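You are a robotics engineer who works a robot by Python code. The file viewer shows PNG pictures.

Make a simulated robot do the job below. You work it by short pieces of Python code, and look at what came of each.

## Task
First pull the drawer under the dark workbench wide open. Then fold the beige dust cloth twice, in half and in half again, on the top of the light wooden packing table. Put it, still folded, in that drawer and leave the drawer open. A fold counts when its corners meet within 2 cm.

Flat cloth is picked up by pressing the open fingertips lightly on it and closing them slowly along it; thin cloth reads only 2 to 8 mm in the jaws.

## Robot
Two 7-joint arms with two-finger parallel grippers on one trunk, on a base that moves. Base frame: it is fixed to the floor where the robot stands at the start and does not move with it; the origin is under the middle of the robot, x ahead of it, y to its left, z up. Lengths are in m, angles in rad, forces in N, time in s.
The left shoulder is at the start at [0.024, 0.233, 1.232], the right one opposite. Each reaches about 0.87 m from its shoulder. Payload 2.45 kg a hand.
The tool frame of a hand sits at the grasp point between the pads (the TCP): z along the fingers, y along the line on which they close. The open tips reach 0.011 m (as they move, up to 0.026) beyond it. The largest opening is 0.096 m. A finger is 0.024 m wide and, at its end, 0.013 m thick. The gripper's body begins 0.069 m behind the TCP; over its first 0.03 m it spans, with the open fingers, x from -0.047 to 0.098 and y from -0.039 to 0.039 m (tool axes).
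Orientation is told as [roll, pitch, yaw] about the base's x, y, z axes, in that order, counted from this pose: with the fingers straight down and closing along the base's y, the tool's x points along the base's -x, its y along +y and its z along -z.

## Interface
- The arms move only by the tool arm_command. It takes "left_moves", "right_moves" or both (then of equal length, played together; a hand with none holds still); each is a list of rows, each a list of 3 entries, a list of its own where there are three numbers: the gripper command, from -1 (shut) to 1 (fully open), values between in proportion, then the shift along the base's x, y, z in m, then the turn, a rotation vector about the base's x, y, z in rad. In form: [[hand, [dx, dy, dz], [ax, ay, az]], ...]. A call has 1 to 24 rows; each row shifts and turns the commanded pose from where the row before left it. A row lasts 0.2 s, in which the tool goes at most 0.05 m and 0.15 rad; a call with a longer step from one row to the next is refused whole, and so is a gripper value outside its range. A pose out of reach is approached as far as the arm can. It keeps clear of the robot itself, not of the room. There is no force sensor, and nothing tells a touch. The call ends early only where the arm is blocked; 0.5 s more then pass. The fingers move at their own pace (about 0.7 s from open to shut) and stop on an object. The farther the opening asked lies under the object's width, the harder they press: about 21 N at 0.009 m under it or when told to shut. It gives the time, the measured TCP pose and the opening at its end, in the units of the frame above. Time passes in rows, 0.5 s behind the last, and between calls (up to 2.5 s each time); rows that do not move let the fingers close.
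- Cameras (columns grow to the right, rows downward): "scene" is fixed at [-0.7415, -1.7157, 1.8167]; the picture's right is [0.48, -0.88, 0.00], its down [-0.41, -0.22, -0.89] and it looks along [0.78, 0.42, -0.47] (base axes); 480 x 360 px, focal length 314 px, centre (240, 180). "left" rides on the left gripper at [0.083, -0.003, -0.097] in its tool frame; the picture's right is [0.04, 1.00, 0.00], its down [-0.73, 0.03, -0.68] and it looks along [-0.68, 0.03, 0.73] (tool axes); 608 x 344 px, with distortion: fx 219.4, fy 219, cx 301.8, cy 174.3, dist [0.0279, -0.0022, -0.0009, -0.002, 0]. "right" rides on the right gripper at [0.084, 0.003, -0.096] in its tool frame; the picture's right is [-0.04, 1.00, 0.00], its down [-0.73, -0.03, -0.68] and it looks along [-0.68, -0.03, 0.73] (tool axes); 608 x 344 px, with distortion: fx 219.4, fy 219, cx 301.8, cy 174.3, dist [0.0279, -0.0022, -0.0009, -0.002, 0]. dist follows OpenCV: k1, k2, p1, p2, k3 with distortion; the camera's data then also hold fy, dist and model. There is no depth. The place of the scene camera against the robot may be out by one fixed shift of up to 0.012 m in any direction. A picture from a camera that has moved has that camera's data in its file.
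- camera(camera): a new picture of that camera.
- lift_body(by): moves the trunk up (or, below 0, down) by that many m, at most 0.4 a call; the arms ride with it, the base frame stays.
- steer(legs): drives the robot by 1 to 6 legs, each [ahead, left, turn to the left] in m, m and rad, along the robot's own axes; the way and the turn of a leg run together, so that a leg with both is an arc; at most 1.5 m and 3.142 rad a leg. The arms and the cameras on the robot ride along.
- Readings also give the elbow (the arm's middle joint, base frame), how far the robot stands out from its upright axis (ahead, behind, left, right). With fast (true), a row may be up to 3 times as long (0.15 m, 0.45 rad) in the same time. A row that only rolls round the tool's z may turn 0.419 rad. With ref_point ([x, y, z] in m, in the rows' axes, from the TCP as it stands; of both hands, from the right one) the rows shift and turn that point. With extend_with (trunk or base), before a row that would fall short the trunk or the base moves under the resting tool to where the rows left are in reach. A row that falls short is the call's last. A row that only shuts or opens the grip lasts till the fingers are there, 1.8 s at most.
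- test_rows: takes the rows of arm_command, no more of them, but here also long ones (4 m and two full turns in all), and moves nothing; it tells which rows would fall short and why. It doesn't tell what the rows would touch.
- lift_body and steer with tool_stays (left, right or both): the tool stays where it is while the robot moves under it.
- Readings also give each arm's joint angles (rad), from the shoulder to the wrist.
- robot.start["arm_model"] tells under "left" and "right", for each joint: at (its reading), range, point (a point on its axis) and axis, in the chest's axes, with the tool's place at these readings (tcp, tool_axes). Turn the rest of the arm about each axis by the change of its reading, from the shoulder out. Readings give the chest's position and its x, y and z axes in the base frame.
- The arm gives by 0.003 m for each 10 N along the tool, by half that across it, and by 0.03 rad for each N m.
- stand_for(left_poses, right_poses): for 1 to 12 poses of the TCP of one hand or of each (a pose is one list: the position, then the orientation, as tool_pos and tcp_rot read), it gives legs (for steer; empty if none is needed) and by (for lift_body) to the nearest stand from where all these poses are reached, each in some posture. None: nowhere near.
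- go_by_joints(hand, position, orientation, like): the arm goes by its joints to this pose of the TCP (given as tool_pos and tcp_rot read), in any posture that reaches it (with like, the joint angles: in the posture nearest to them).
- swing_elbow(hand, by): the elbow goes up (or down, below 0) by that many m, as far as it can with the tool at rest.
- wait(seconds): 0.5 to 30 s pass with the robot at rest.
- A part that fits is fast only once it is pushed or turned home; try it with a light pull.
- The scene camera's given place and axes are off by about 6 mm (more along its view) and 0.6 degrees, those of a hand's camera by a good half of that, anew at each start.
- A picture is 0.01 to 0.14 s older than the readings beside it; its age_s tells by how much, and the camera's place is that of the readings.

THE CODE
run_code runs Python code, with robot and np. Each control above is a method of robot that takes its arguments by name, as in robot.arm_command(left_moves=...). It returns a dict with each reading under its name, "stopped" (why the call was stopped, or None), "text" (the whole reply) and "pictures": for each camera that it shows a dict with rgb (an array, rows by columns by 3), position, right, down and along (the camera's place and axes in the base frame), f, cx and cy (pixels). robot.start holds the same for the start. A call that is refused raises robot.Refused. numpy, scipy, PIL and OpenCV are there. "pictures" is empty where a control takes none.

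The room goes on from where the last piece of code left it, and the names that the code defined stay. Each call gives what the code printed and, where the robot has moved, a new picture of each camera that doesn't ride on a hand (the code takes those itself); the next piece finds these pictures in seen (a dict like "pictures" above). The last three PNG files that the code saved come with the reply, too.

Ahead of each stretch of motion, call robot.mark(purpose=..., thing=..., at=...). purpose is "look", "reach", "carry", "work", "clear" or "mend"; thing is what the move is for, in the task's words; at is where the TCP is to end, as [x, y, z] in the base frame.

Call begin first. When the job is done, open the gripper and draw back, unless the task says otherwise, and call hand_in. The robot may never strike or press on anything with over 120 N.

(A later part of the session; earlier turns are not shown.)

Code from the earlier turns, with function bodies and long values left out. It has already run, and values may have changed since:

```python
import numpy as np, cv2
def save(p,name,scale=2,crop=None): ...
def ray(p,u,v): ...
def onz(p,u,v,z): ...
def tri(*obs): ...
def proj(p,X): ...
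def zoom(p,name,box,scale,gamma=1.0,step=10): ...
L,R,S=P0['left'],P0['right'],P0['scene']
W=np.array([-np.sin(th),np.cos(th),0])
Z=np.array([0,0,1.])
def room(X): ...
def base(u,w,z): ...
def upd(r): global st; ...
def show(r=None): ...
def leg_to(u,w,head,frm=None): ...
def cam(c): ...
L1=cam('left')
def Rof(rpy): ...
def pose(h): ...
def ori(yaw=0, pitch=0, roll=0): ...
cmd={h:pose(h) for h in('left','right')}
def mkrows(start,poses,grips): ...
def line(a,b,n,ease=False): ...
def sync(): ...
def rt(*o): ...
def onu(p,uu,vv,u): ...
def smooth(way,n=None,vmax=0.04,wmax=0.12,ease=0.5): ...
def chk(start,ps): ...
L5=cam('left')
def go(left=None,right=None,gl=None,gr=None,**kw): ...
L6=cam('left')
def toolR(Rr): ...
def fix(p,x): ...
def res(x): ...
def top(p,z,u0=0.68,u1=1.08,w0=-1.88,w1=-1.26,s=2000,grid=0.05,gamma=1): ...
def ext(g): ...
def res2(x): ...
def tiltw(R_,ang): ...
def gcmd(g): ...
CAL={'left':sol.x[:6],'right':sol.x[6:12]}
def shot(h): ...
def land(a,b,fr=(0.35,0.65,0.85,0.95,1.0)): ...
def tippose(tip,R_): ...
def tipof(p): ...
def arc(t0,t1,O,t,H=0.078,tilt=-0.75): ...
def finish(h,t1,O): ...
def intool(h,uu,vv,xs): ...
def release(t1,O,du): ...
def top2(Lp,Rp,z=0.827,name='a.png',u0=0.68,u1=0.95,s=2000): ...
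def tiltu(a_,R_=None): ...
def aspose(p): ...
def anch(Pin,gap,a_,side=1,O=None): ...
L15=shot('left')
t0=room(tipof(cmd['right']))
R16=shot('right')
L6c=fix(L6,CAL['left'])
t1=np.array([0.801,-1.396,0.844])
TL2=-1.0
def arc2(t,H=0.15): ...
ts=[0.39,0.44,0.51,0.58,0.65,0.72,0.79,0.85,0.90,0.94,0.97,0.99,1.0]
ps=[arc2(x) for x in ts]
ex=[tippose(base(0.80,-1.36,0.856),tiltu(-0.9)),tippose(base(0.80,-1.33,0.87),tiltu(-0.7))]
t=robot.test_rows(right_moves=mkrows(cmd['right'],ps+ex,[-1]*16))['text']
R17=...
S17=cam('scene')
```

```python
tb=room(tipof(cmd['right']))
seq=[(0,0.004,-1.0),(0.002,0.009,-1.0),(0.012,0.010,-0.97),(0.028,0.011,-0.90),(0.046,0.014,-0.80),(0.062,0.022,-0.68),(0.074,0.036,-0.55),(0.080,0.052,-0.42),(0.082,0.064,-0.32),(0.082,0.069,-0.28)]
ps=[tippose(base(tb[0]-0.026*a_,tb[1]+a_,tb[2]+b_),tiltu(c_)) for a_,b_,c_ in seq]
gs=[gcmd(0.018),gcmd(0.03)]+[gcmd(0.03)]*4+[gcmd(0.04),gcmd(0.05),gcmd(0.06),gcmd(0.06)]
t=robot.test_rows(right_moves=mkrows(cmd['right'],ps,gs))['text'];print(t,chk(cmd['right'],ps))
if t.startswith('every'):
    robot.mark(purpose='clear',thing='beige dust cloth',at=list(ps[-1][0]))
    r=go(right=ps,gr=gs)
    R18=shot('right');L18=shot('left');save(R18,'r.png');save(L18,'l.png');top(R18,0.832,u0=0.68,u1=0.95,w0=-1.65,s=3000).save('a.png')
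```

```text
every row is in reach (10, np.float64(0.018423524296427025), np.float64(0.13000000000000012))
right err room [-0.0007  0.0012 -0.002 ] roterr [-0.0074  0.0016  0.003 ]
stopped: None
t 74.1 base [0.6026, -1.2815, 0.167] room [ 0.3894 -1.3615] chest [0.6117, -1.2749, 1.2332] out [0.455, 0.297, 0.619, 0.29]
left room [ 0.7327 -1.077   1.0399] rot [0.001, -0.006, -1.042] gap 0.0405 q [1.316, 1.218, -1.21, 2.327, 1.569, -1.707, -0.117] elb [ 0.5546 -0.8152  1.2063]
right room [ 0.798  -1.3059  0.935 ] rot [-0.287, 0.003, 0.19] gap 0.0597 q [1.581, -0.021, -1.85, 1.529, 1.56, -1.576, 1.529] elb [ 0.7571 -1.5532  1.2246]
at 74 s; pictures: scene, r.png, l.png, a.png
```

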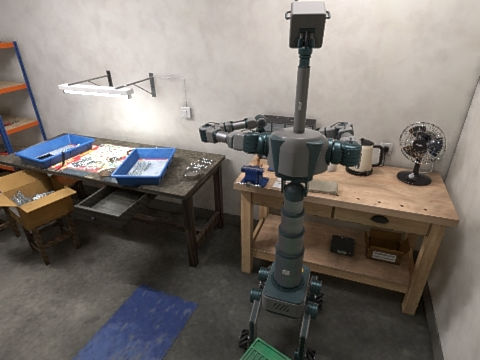

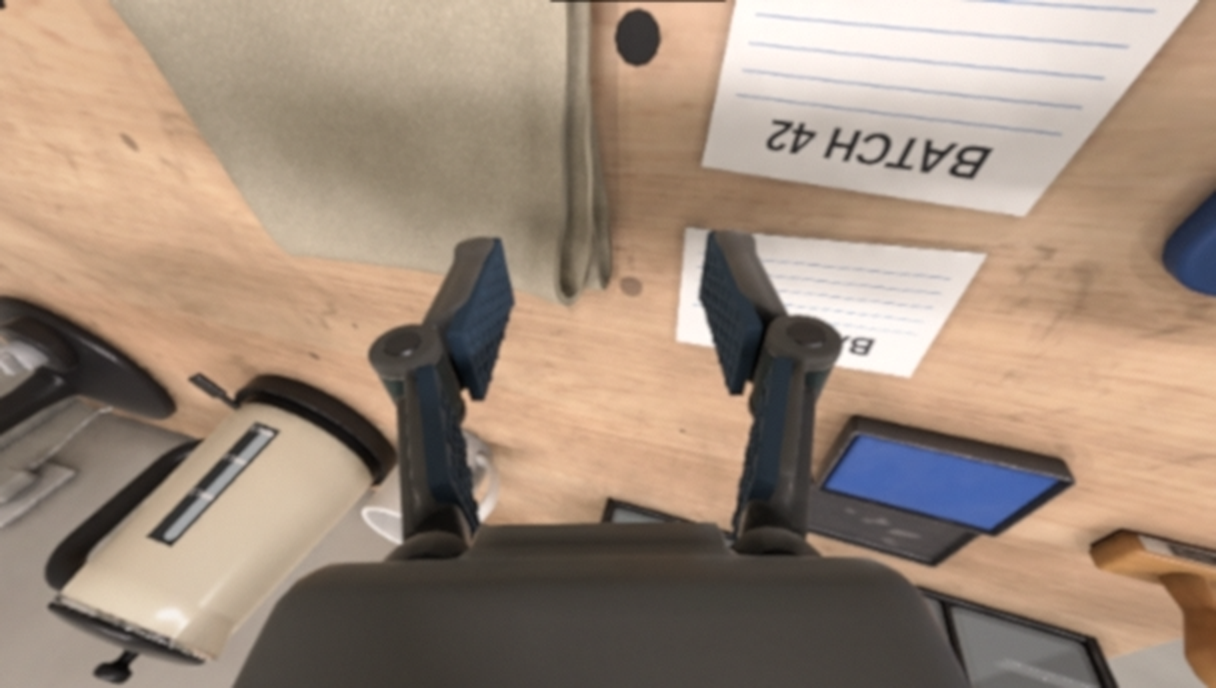

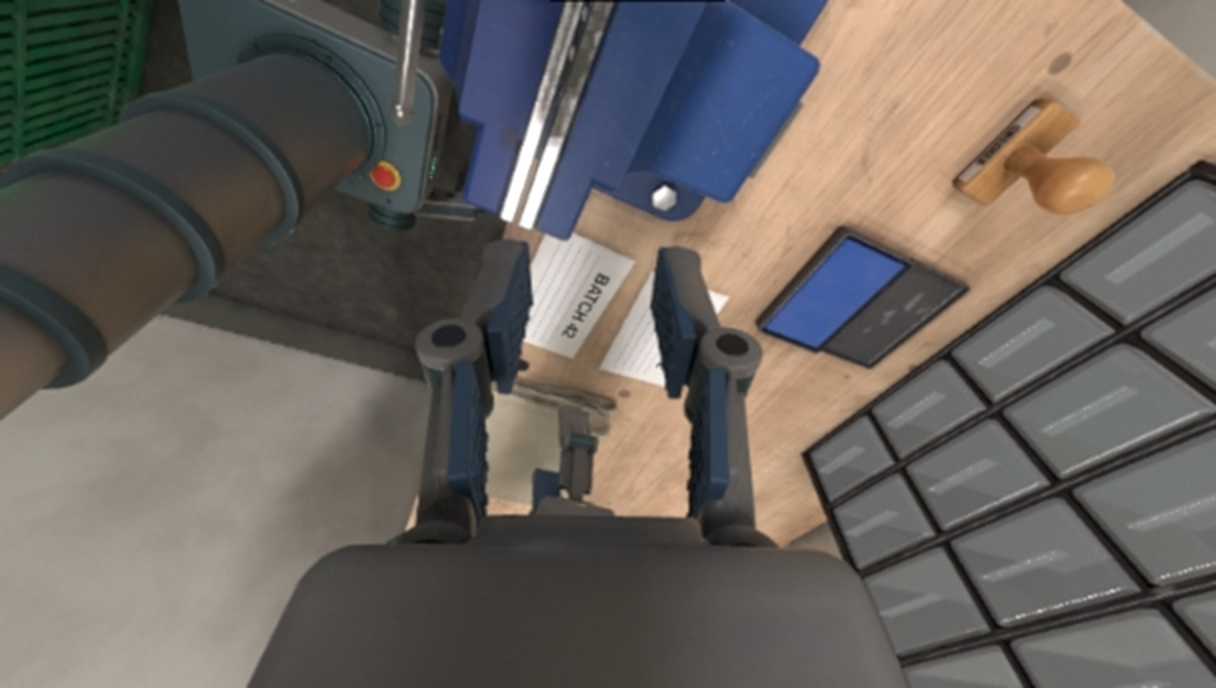

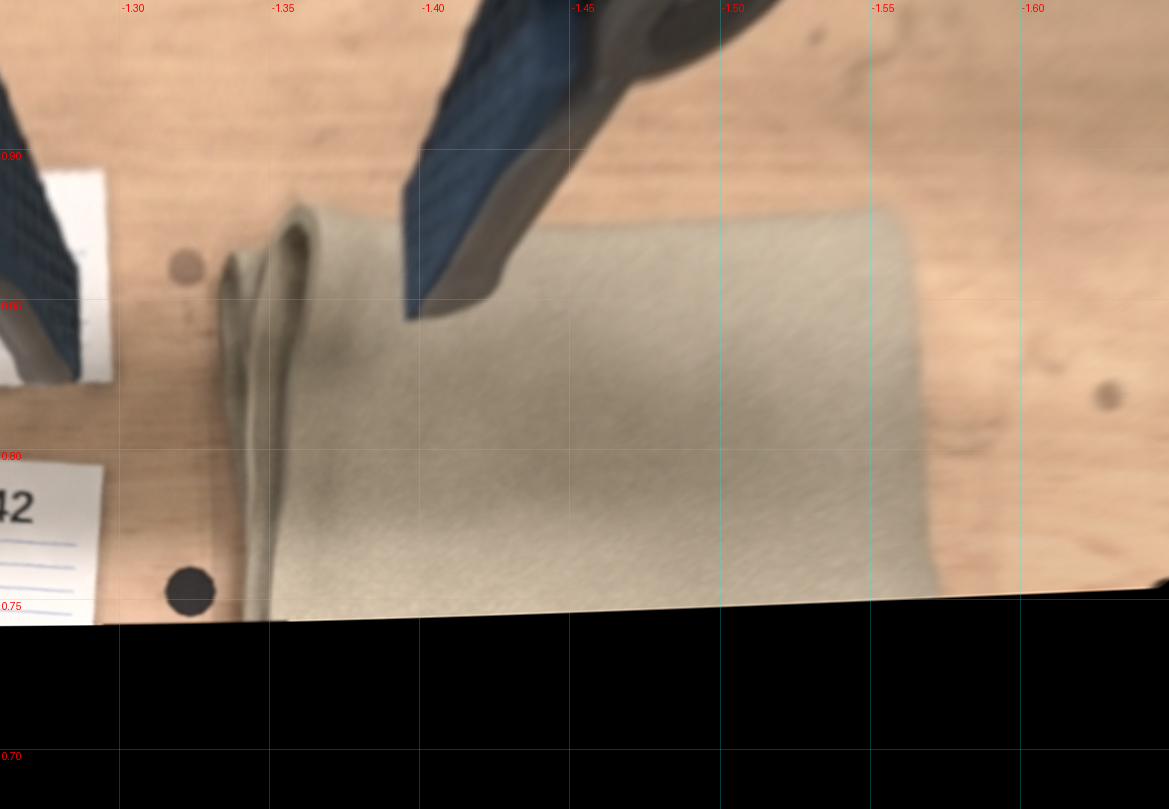

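```python
print('vise jaw',rt((L6c,590,75),(L15,267,113)))
zoom(L18,'b.png',(235,175,335,260),10,0.8)
Pin=base(0.797,-1.409,0.8305)
g0=anch(Pin,0.07,-0.135,side=-1)
robot.mark(purpose='reach',thing='open end of the twice folded beige dust cloth',at=list(g0[0]))
mid=(g0[0]+0.03*Z+0.006*W,tiltu(-0.15))
ps=smooth([cmd['right'],mid,g0],n=8,ease=0.8)
print(chk(cmd['right'],ps))
r=go(right=ps,gr=[gcmd(0.065)]+[gcmd(0.07)]*7)
R19=shot('right');L19=shot('left');save(R19,'r.png');zoom(R19,'a.png',(260,0,420,230),6,0.7)
```

```text
vise jaw (array([ 0.7132, -1.1175,  0.9226]), [0.0013, 0.0013])
(8, np.float64(0.019765701212162163), np.float64(0.03183582092623277))
right err room [-0.0005  0.0019  0.0008] roterr [-0.0044  0.0073  0.003 ]
stopped: None
t 76.0 base [0.6026, -1.2815, 0.167] room [ 0.3894 -1.3615] chest [0.6101, -1.2764, 1.2311] out [0.457, 0.297, 0.619, 0.34]
left room [ 0.7316 -1.0764  1.0401] rot [0.001, -0.006, -1.042] gap 0.0405 q [1.318, 1.22, -1.206, 2.327, 1.574, -1.709, -0.119] elb [ 0.5546 -0.8142  1.2037]
right room [ 0.7955 -1.3696  0.8468] rot [-0.138, 0.008, 0.19] gap 0.0707 q [1.45, 0.211, -1.939, 1.679, 1.375, -1.333, 1.508] elb [ 0.7529 -1.6358  1.1748]
at 76 s; pictures: scene, b.png, r.png, a.png
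```

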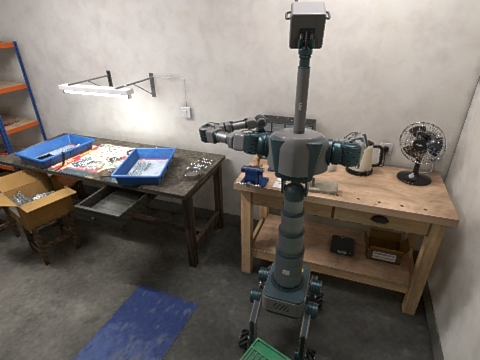

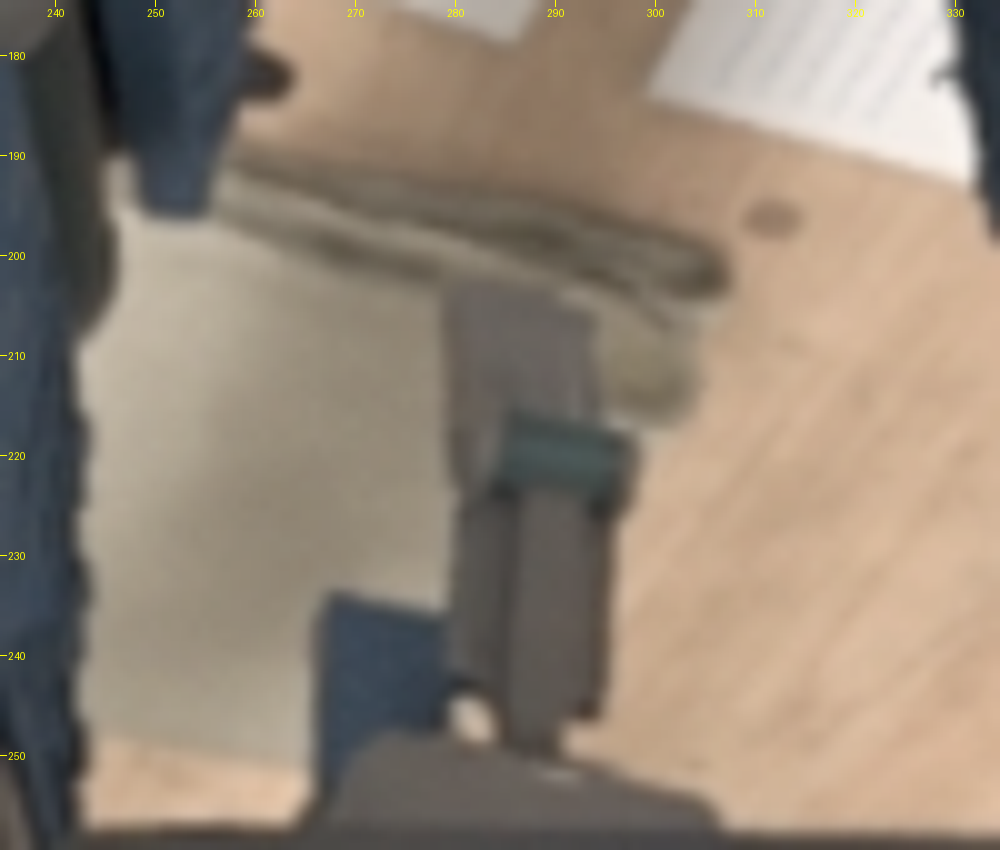

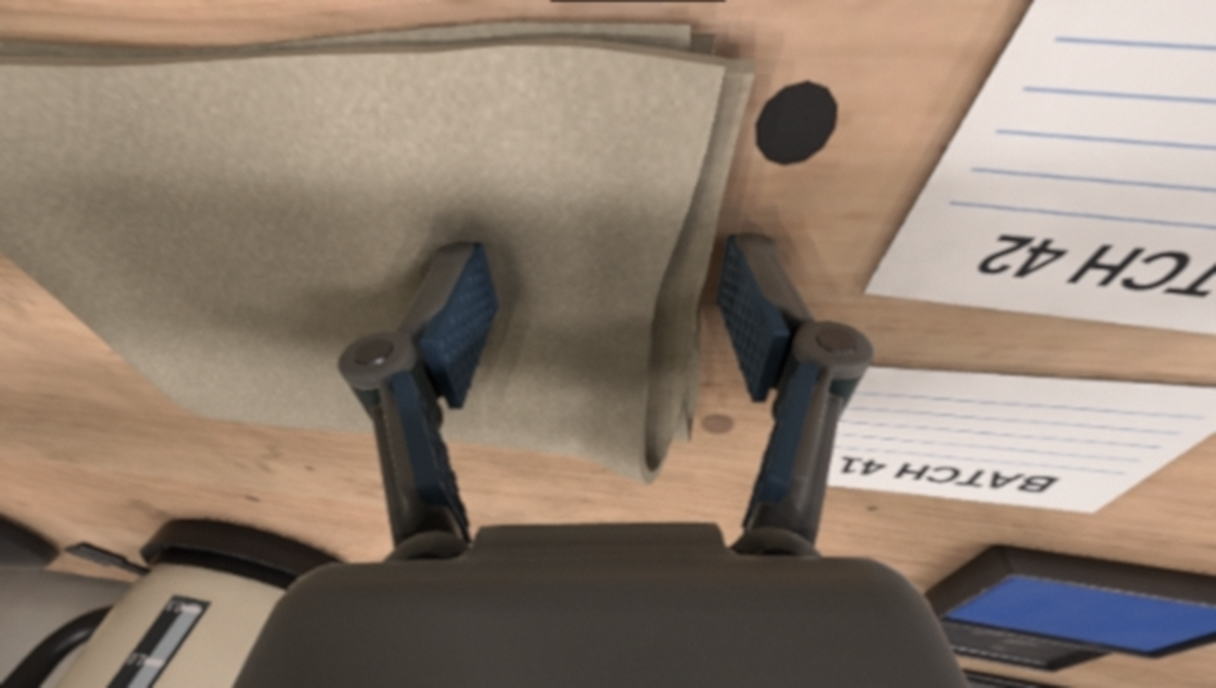

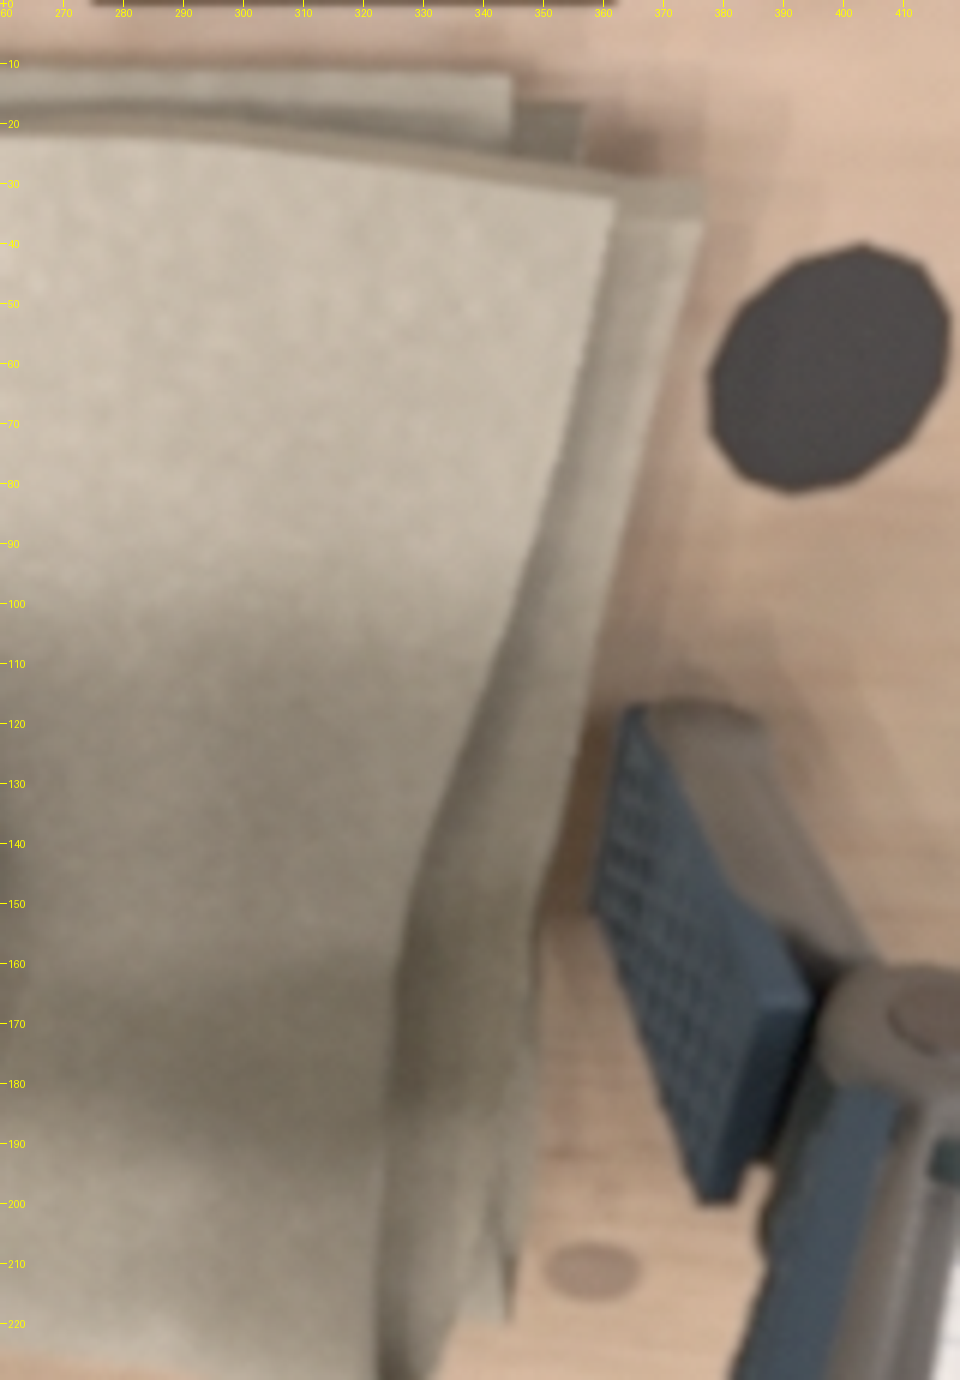

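```python
cs={'1 bottom':((357,18),0.8235),'2':((344.5,12),0.827),'3':((376.5,36),0.832),'4 top':((362,33),0.835)}
X={k:room(onz(R19,*q,z)) for k,(q,z) in cs.items()}
for k in X: print(k,X[k])
ks=list(X)
for i in range(4):
    for j in range(i): print(ks[j],ks[i],round(float(np.linalg.norm(X[ks[i]]-X[ks[j]])),4))
print('upper crease end',rt((R18,284,151),(R19,325.5,241),(L18,304,212)),'lower',rt((R18,302.5,145),(R19,344,220),(L18,307,202.5)))
print('upper crease end',rt((R18,284,151),(R19,325.5,241)),'lower',rt((R18,302.5,145),(R19,344,220)))
print('hole',room(onz(R19,397.7,61,0.8205)))
zoom(L19,'b.png',(215,165,335,260),9,0.8)
```

```text
1 bottom [ 0.7373 -1.3496  0.8235]
2 [ 0.735 -1.355  0.827]
3 [ 0.7418 -1.3416  0.832 ]
4 top [ 0.7403 -1.3476  0.835 ]
1 bottom 2 0.0068
1 bottom 3 0.0125
2 3 0.0158
1 bottom 4 top 0.012
2 4 top 0.0121
3 4 top 0.0069
upper crease end (array([ 0.8658, -1.351 ,  0.8481]), [0.0009, 0.0037, 0.0041]) lower (array([ 0.8679, -1.3374,  0.8286]), [0.0008, 0.0019, 0.0024])
upper crease end (array([ 0.8633, -1.3513,  0.8526]), [0.0013, 0.0013]) lower (array([ 0.8694, -1.3378,  0.8287]), [0.0008, 0.0008])
hole [ 0.7537 -1.3282  0.8205]
at 76 s; pictures: b.png
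```

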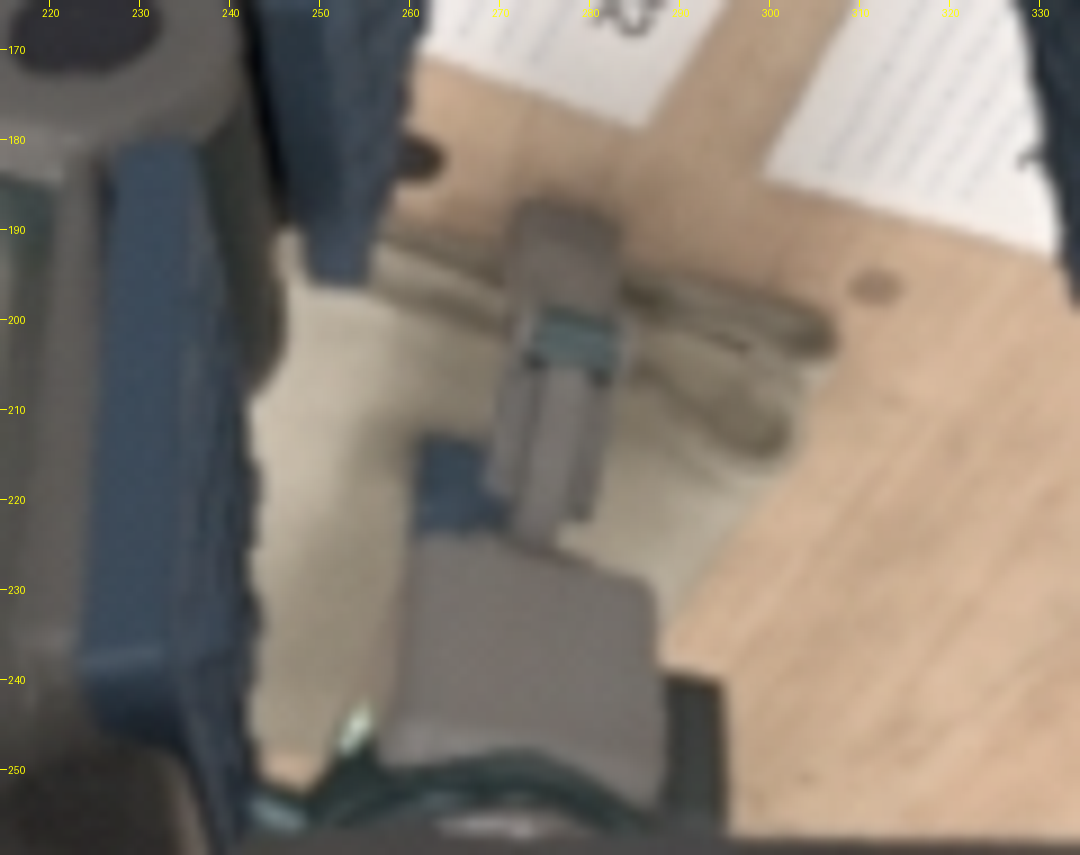

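```python
def ap(u,w,z,a_,g_=0.07): return anch(base(u,w,z),g_,a_,side=-1)
robot.mark(purpose='work',thing='press the second fold of the beige dust cloth flat',at=list(ap(0.858,-1.351,0.834,0)[0]))
ps=[ap(0.797,-1.409,0.838,-0.125),ap(0.805,-1.403,0.853,-0.1),ap(0.825,-1.383,0.864,-0.06),ap(0.848,-1.362,0.865,-0.02),ap(0.857,-1.355,0.857,0),ap(0.858,-1.355,0.845,0),ap(0.858,-1.354,0.836,0),ap(0.858,-1.351,0.8335,0),ap(0.858,-1.349,0.8335,0),
    ap(0.858,-1.349,0.840,0),ap(0.856,-1.351,0.855,0),ap(0.842,-1.366,0.866,-0.04),ap(0.815,-1.392,0.866,-0.09),ap(0.80,-1.406,0.862,-0.125)]
print(chk(cmd['right'],ps))
r=go(right=ps,gr=gcmd(0.07))
R20=shot('right');L20=shot('left');save(R20,'r.png');zoom(R20,'a.png',(260,0,420,230),6,0.7);zoom(L20,'b.png',(215,165,335,260),9,0.8)
```

```text
(14, np.float64(0.03692291455073481), np.float64(0.04999999999999997))
right err room [-0.0033  0.0013 -0.0008] roterr [-0.    -0.     0.002]
stopped: None
t 79.3 base [0.6026, -1.2815, 0.167] room [ 0.3894 -1.3615] chest [0.6105, -1.2766, 1.231] out [0.457, 0.297, 0.618, 0.346]
left room [ 0.7319 -1.0765  1.04  ] rot [0.001, -0.006, -1.042] gap 0.0405 q [1.318, 1.22, -1.206, 2.327, 1.574, -1.709, -0.119] elb [ 0.5538 -0.8127  1.2029]
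right room [ 0.7957 -1.3674  0.8771] rot [-0.125, 0.0, 0.189] gap 0.0696 q [1.496, 0.234, -1.899, 1.73, 1.407, -1.363, 1.52] elb [ 0.754  -1.6422  1.1894]
at 79 s; pictures: scene, r.png, a.png, b.png
```

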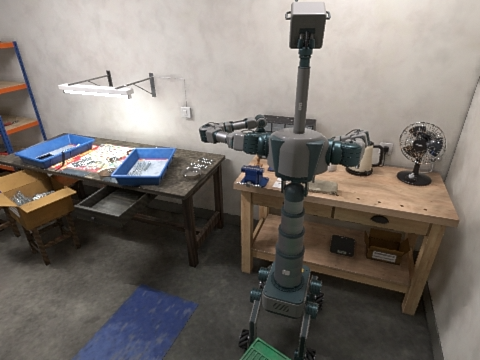

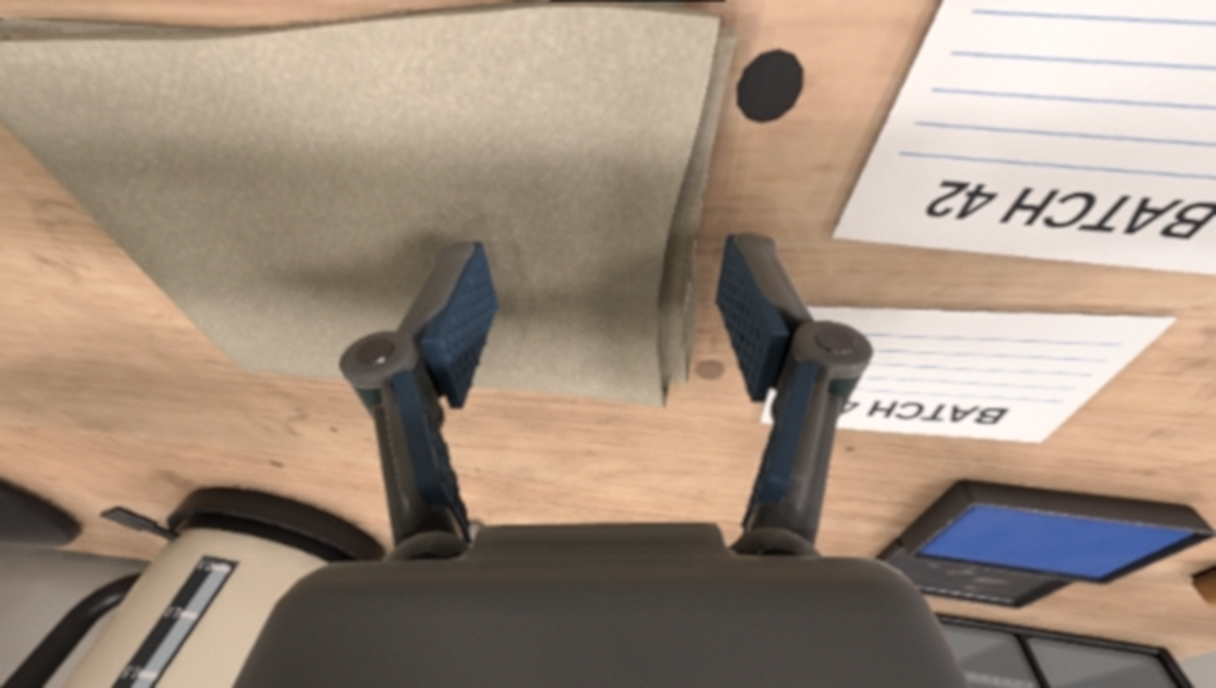

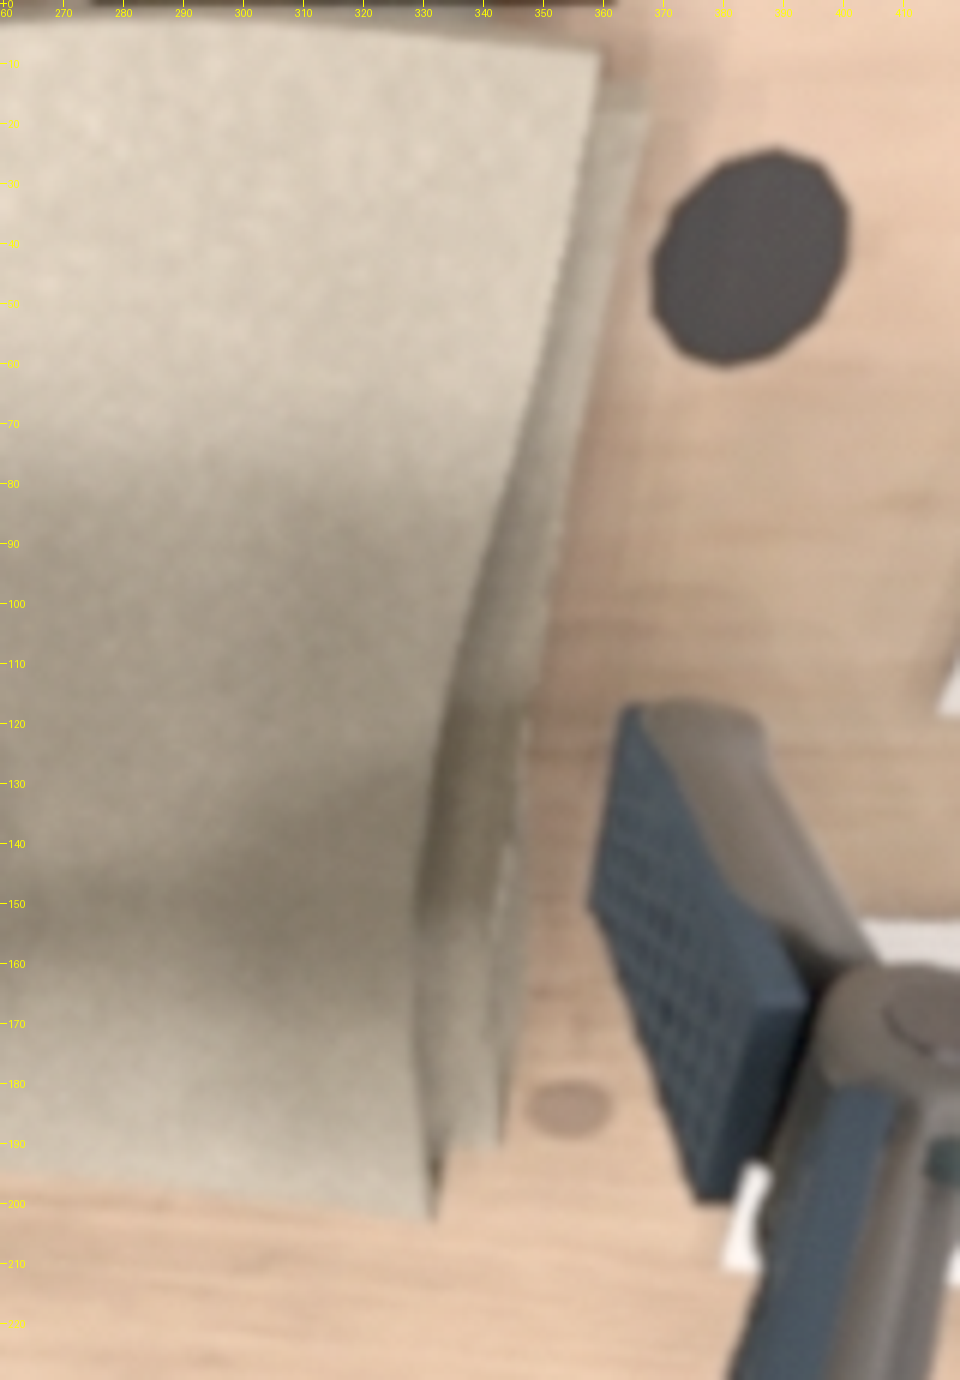

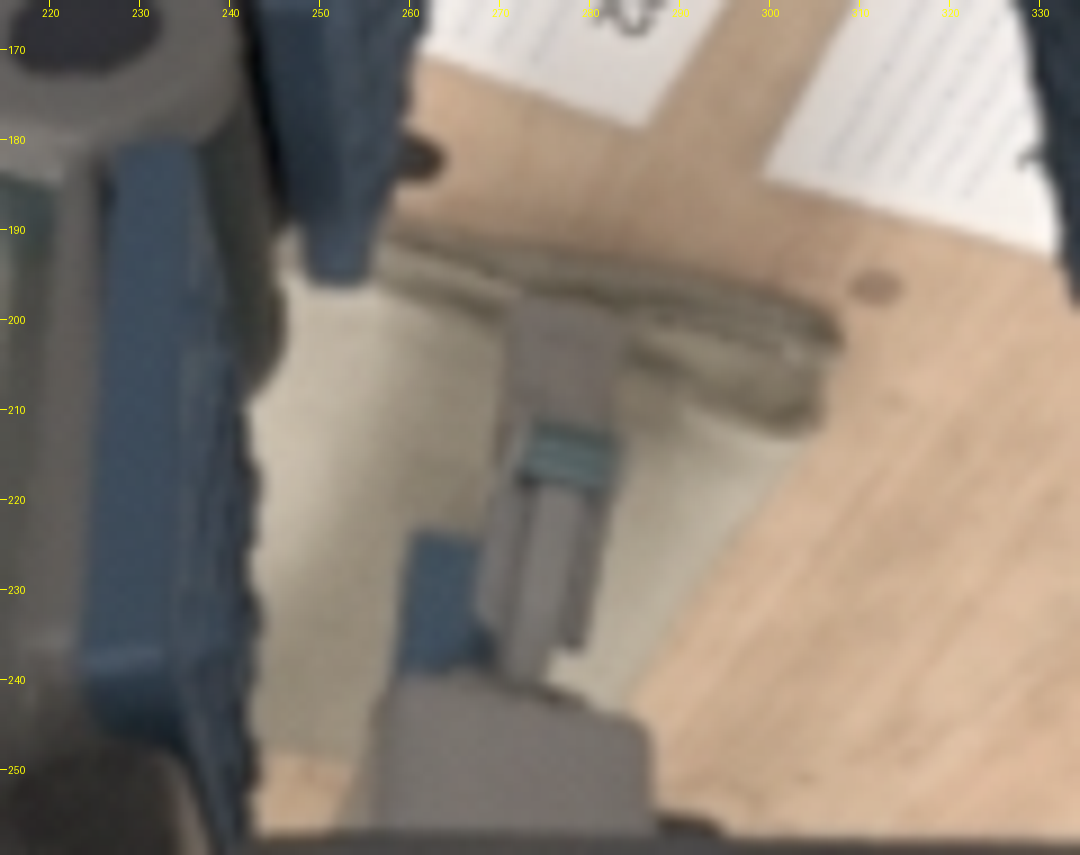

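```python
a_=rt((R20,332,202.5),(L20,305,210.5));b_=rt((R20,343,190.5),(L20,308,202.5));print(a_,b_,np.linalg.norm(a_[0]-b_[0]))
print('3',room(onz(R20,367.5,18.5,0.832)),'4',room(onz(R20,359.5,8.5,0.835)),'hole',room(onz(R20,384.5,42.5,0.8205)))
for q in[(349,120),(333,120)]: print(room(onz(R20,*q,0.828)),room(onz(R20,*q,0.836)))
```

```text
(array([ 0.8664, -1.3464,  0.8439]), [0.0018, 0.0018]) (array([ 0.8694, -1.3369,  0.827 ]), [0.0011, 0.0011]) 0.019676942659218988
3 [ 0.7411 -1.3409  0.832 ] 4 [ 0.7369 -1.3457  0.835 ] hole [ 0.7536 -1.3281  0.8205]
[ 0.7985 -1.3417  0.828 ] [ 0.794  -1.3426  0.836 ]
[ 0.7991 -1.3526  0.828 ] [ 0.7946 -1.3528  0.836 ]
at 79 s; pictures: none, as the robot has not moved
```

```python
show()
Pin=base(0.797,-1.408,0.829)
def pk4(g_,dz=0): return anch(Pin+dz*Z,g_,-min(0.36,np.arcsin(0.0105/(g_+0.009))),side=-1)
robot.mark(purpose='reach',thing='open end of the twice folded beige dust cloth',at=list(pk4(0.02)[0]))
ps=[pk4(0.07,d_) for d_ in(0.024,0.013,0.005,0.001,0.0)]
gaps=list(np.arange(0.0665,0.0195,-0.0042))
ps+=[pk4(g_) for g_ in gaps]
ps.append((ps[-1][0]+0.0005*Z,ps[-1][1]))
gs=[gcmd(0.07)]*5+[gcmd(g_) for g_ in gaps]+[-1]
t=robot.test_rows(right_moves=mkrows(cmd['right'],ps,gs))['text'];print(t,chk(cmd['right'],ps))
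if t.startswith('every'):
    r=go(right=ps,gr=gs)
    R21=shot('right');L21=shot('left');save(R21,'r.png');zoom(R21,'a.png',(220,0,420,240),5,0.7);zoom(L21,'b.png',(215,165,335,260),9,0.8)
```

```text
t 79.3 base [0.6026, -1.2815, 0.167] room [ 0.3894 -1.3615] chest [0.6105, -1.2766, 1.231] out [0.457, 0.297, 0.618, 0.346]
left room [ 0.7319 -1.0765  1.04  ] rot [0.001, -0.006, -1.042] gap 0.0405 q [1.318, 1.22, -1.206, 2.327, 1.574, -1.709, -0.119] elb [ 0.5538 -0.8127  1.2029]
right room [ 0.7957 -1.3674  0.8771] rot [-0.125, 0.0, 0.189] gap 0.0696 q [1.496, 0.234, -1.899, 1.73, 1.407, -1.363, 1.52] elb [ 0.754  -1.6422  1.1894]
every row is in reach (18, np.float64(0.01100000000000001), np.float64(0.04119411978244641))
right err room [-0.0021  0.0005  0.0004] roterr [-0.0037  0.0034  0.001 ]
stopped: None
t 84.2 base [0.6026, -1.2815, 0.167] room [ 0.3894 -1.3615] chest [0.6095, -1.2754, 1.2304] out [0.456, 0.297, 0.619, 0.31]
left room [ 0.7318 -1.0766  1.04  ] rot [0.001, -0.006, -1.042] gap 0.0405 q [1.321, 1.218, -1.204, 2.325, 1.578, -1.712, -0.117] elb [ 0.5537 -0.8148  1.2041]
right room [ 0.7945 -1.3887  0.8509] rot [-0.363, 0.004, 0.188] gap 0.0164 q [1.485, 0.12, -1.995, 1.623, 1.419, -1.503, 1.536] elb [ 0.7562 -1.6039  1.1819]
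at 84 s; pictures: scene, r.png, a.png, b.png
```

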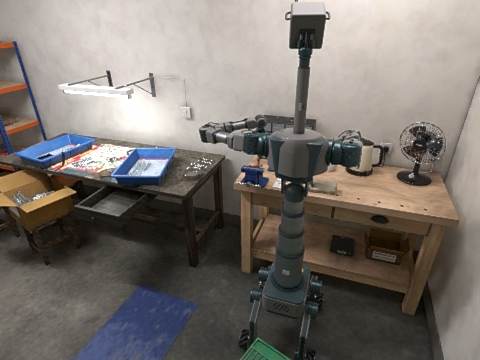

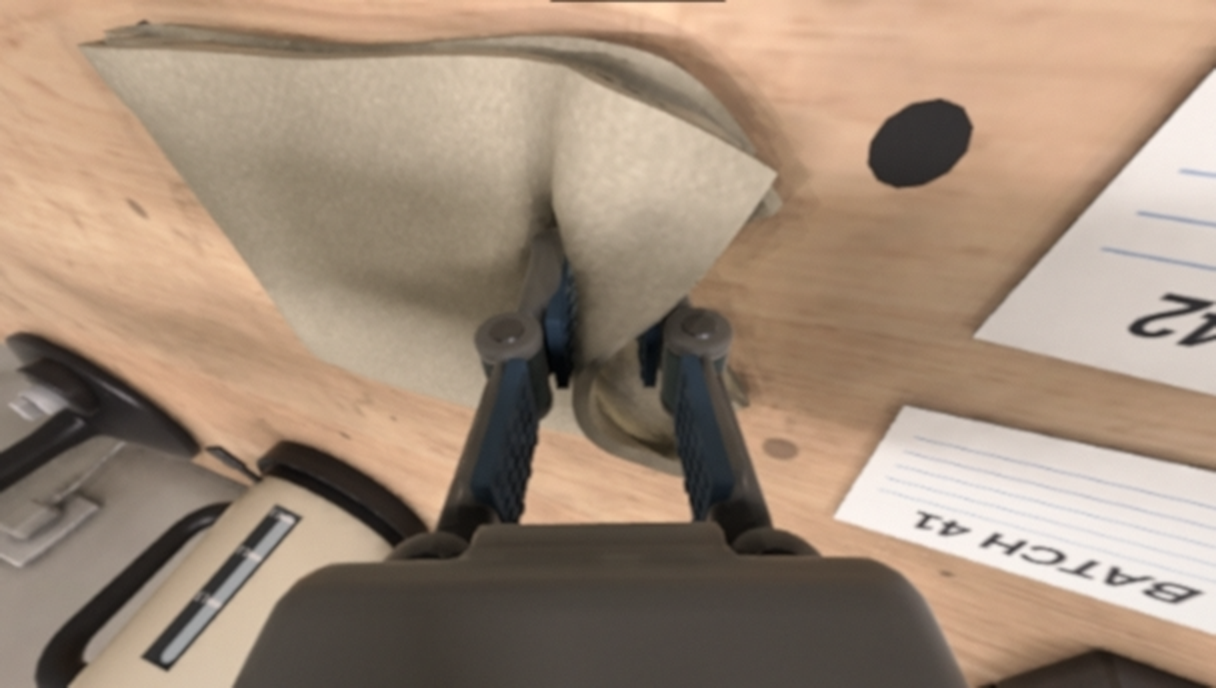

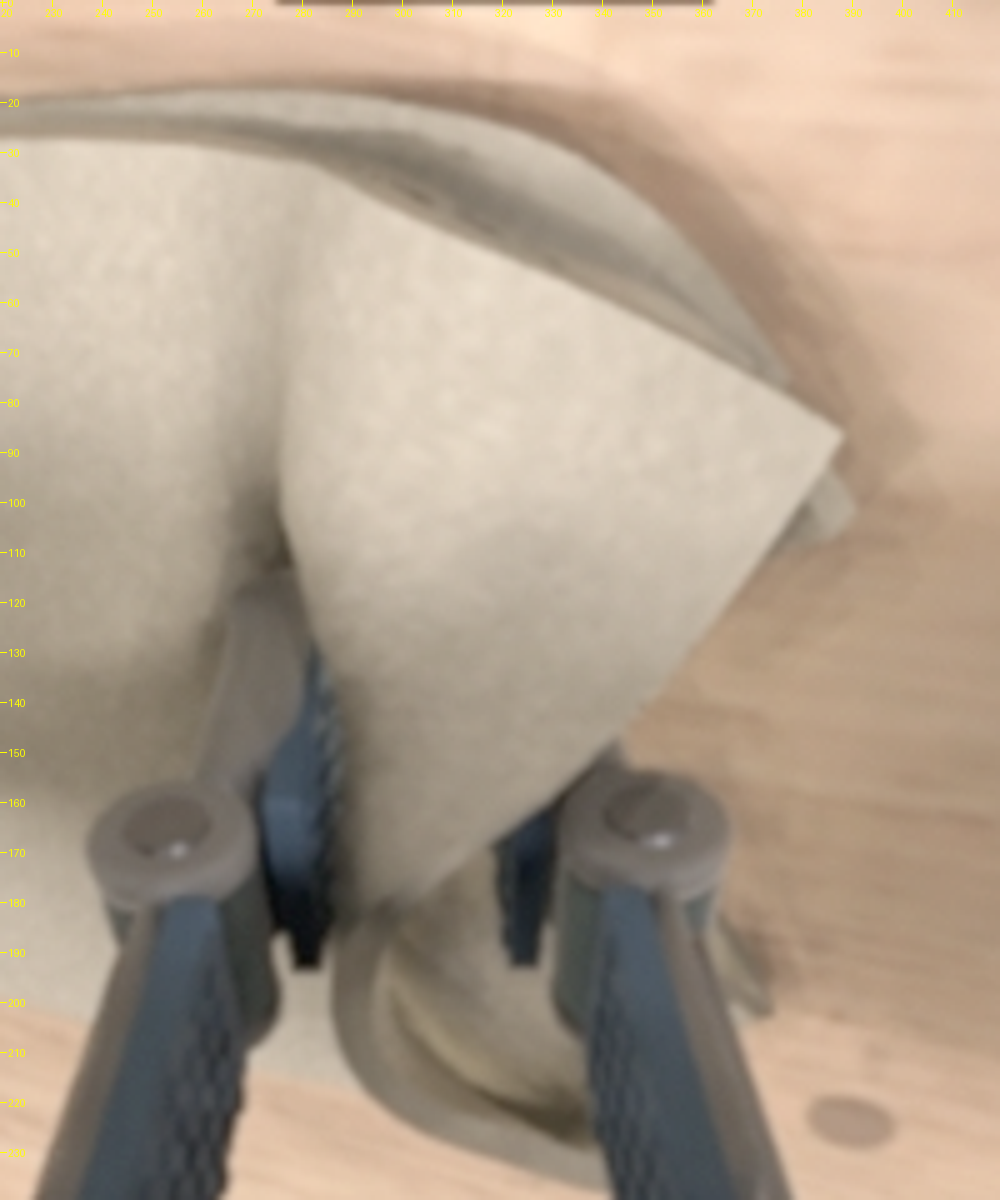

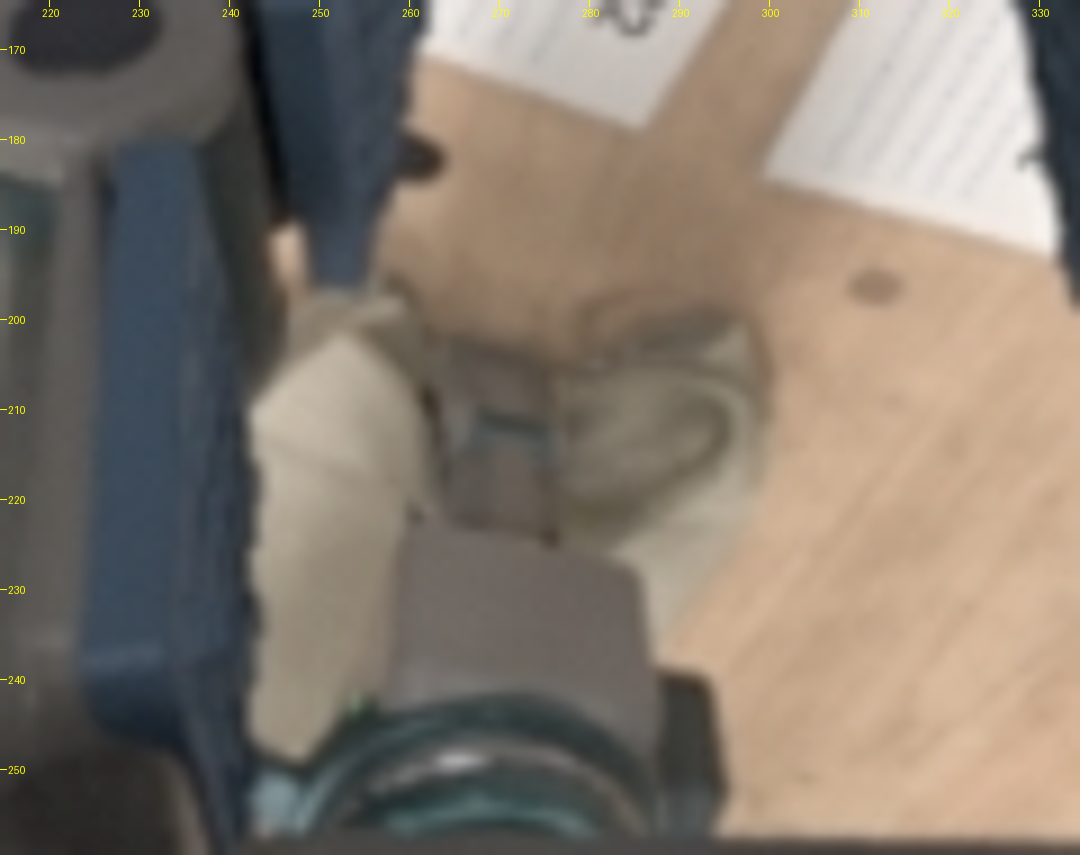

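```python
t0=room(tipof(cmd['right']));print(t0)
way=[cmd['right'],tippose(base(0.798,-1.415,0.865),tiltu(-0.33)),tippose(base(0.80,-1.47,0.945),tiltu(-0.2))]
ps=smooth(way,n=8,ease=0.7)
ex=[tippose(base(0.80,-1.54,1.02),tiltu(-0.05)),tippose(base(0.78,-1.56,1.135),tiltu(0))]
t=robot.test_rows(right_moves=mkrows(cmd['right'],ps+ex,[-1]*10))['text'];print(t,chk(cmd['right'],ps))
robot.mark(purpose='carry',thing='twice folded beige dust cloth to the drawer',at=list(base(0.41,-0.075,0.65)))
r=go(right=ps,gr=-1)
R22=shot('right');L22=shot('left');save(R22,'r.png');zoom(L22,'b.png',(215,165,335,270),9,0.8);zoom(cam('scene'),'a.png',(280,140,370,210),10)
```

```text
[ 0.7967 -1.398   0.8271]
every row is in reach (8, np.float64(0.023486031305440514), np.float64(0.02998427648613441))
right err room [-0.0024  0.0007 -0.0006] roterr [-0.0065  0.0018  0.005 ]
stopped: None
t 86.4 base [0.6026, -1.2815, 0.167] room [ 0.3894 -1.3615] chest [0.611, -1.2761, 1.2334] out [0.455, 0.297, 0.618, 0.433]
left room [ 0.732  -1.0766  1.04  ] rot [0.001, -0.006, -1.042] gap 0.0405 q [1.316, 1.222, -1.208, 2.325, 1.573, -1.707, -0.122] elb [ 0.553  -0.8132  1.2049]
right room [ 0.7975 -1.4644  0.9689] rot [-0.206, 0.003, 0.192] gap 0.0156 q [1.696, 0.482, -1.873, 1.96, 1.538, -1.506, 1.447] elb [ 0.7342 -1.7239  1.2594]
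at 86 s; pictures: scene, r.png, b.png, a.png
```

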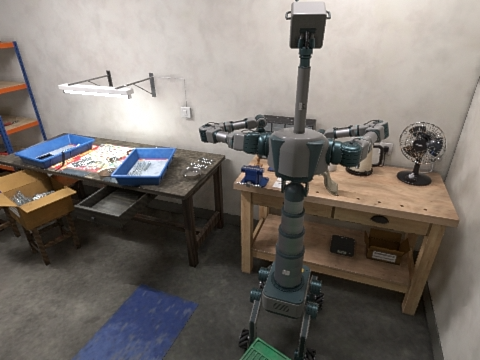

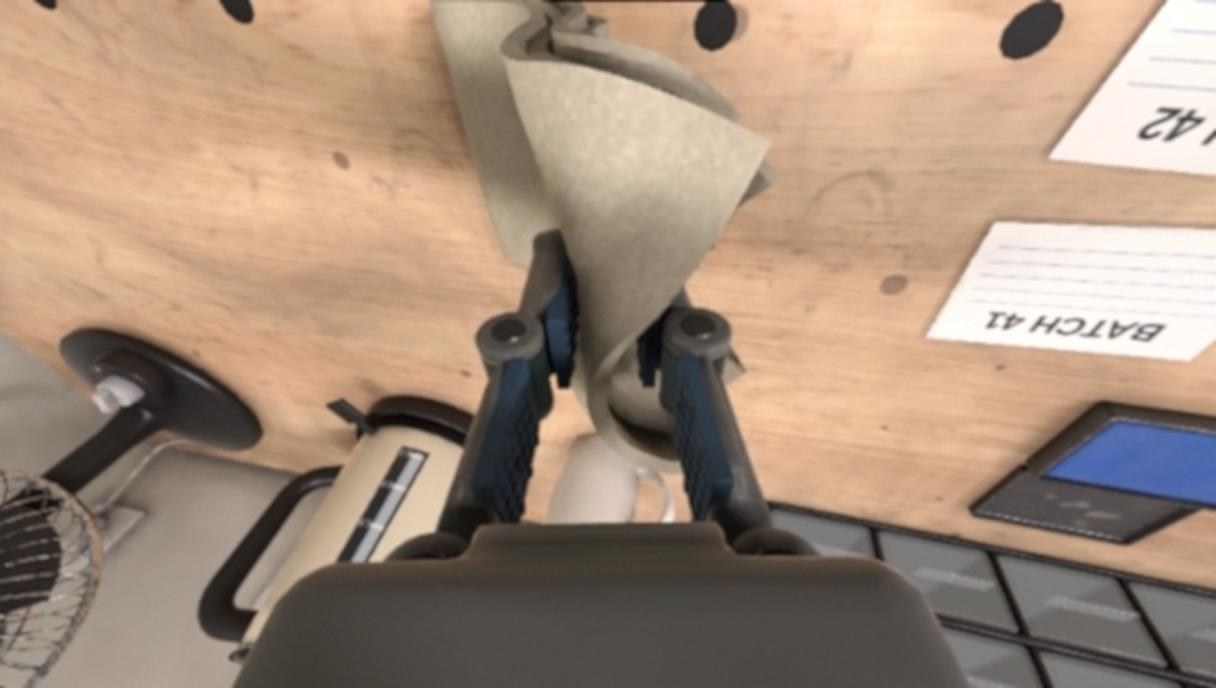

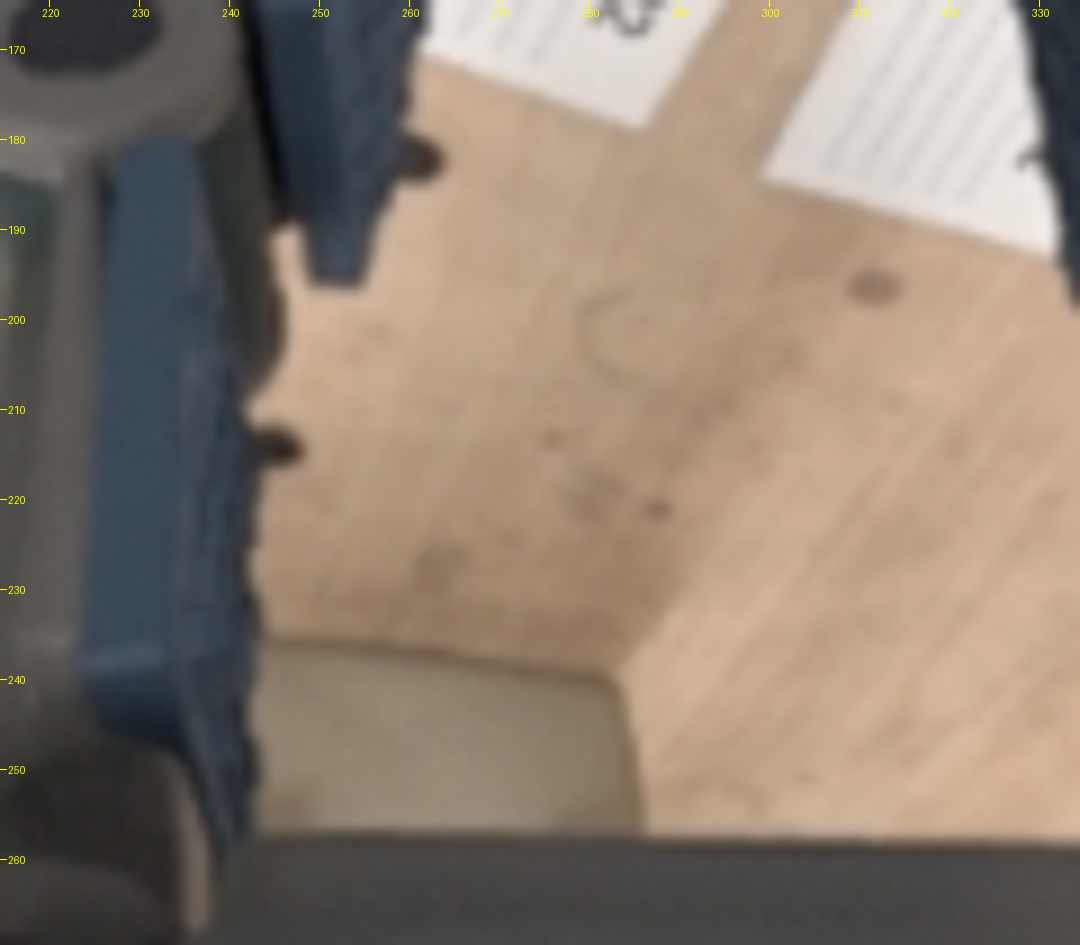

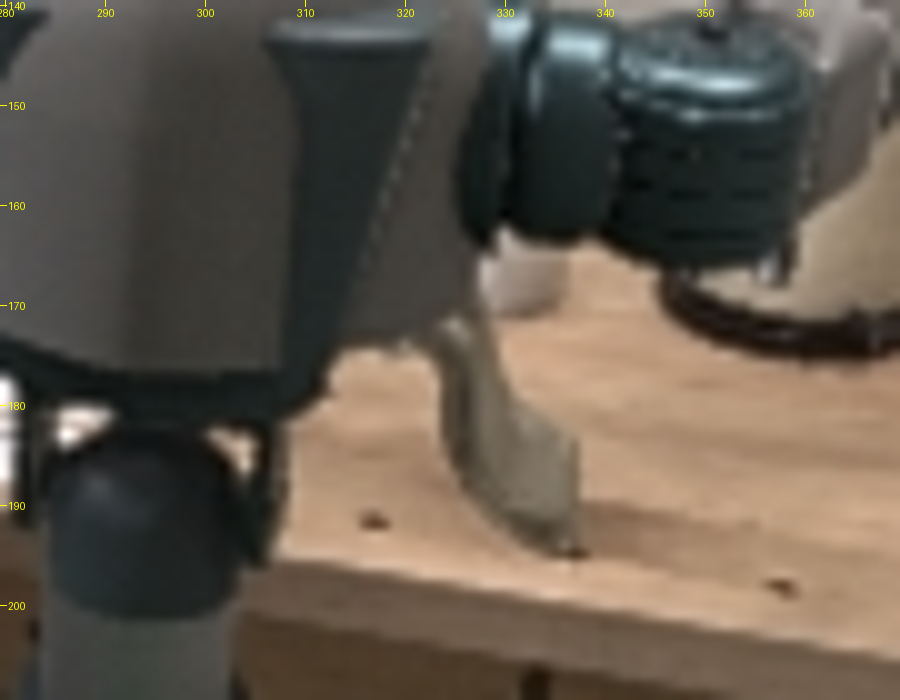

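```python
print('box flap',rt((L,488,110),(L1,491,202),(L5,442,137)),'stool near leg',room(onz(L1,497,20,0)),room(onz(L1,437,93,0)))
way=[cmd['right'],tippose(base(0.797,-1.53,1.025),tiltu(-0.08)),tippose(base(0.775,-1.55,1.135),tiltu(0))]
ps=smooth(way,n=10,ease=0.7)
t=robot.test_rows(right_moves=mkrows(cmd['right'],ps,[-1]*10))['text'];print(t,chk(cmd['right'],ps))
r=go(right=ps,gr=-1)
R23=shot('right');save(R23,'r.png');zoom(cam('scene'),'a.png',(280,110,390,210),9)
```

```text
box flap (array([0.5397, 0.3147, 0.6101]), [0.001, 0.0008, 0.0017]) stool near leg [0.3145 0.5758 0.    ] [0.5615 0.4946 0.    ]
every row is in reach (10, np.float64(0.027667589919684644), np.float64(0.03014330401658313))
right err room [-0.0007  0.002   0.0011] roterr [-0.0039 -0.0007  0.003 ]
stopped: None
t 89.3 base [0.6026, -1.2815, 0.167] room [ 0.3894 -1.3615] chest [0.6104, -1.2777, 1.2329] out [0.431, 0.297, 0.617, 0.543]
left room [ 0.7319 -1.0764  1.0402] rot [0.001, -0.004, -1.042] gap 0.0405 q [1.316, 1.223, -1.208, 2.323, 1.573, -1.705, -0.124] elb [ 0.5527 -0.8108  1.204 ]
right room [ 0.7743 -1.548   1.1611] rot [-0.004, 0.0, 0.19] gap 0.0152 q [2.009, 0.88, -1.632, 2.1, 1.929, -1.663, 1.204] elb [ 0.6404 -1.8374  1.3303]
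at 90 s; pictures: scene, r.png, a.png
```

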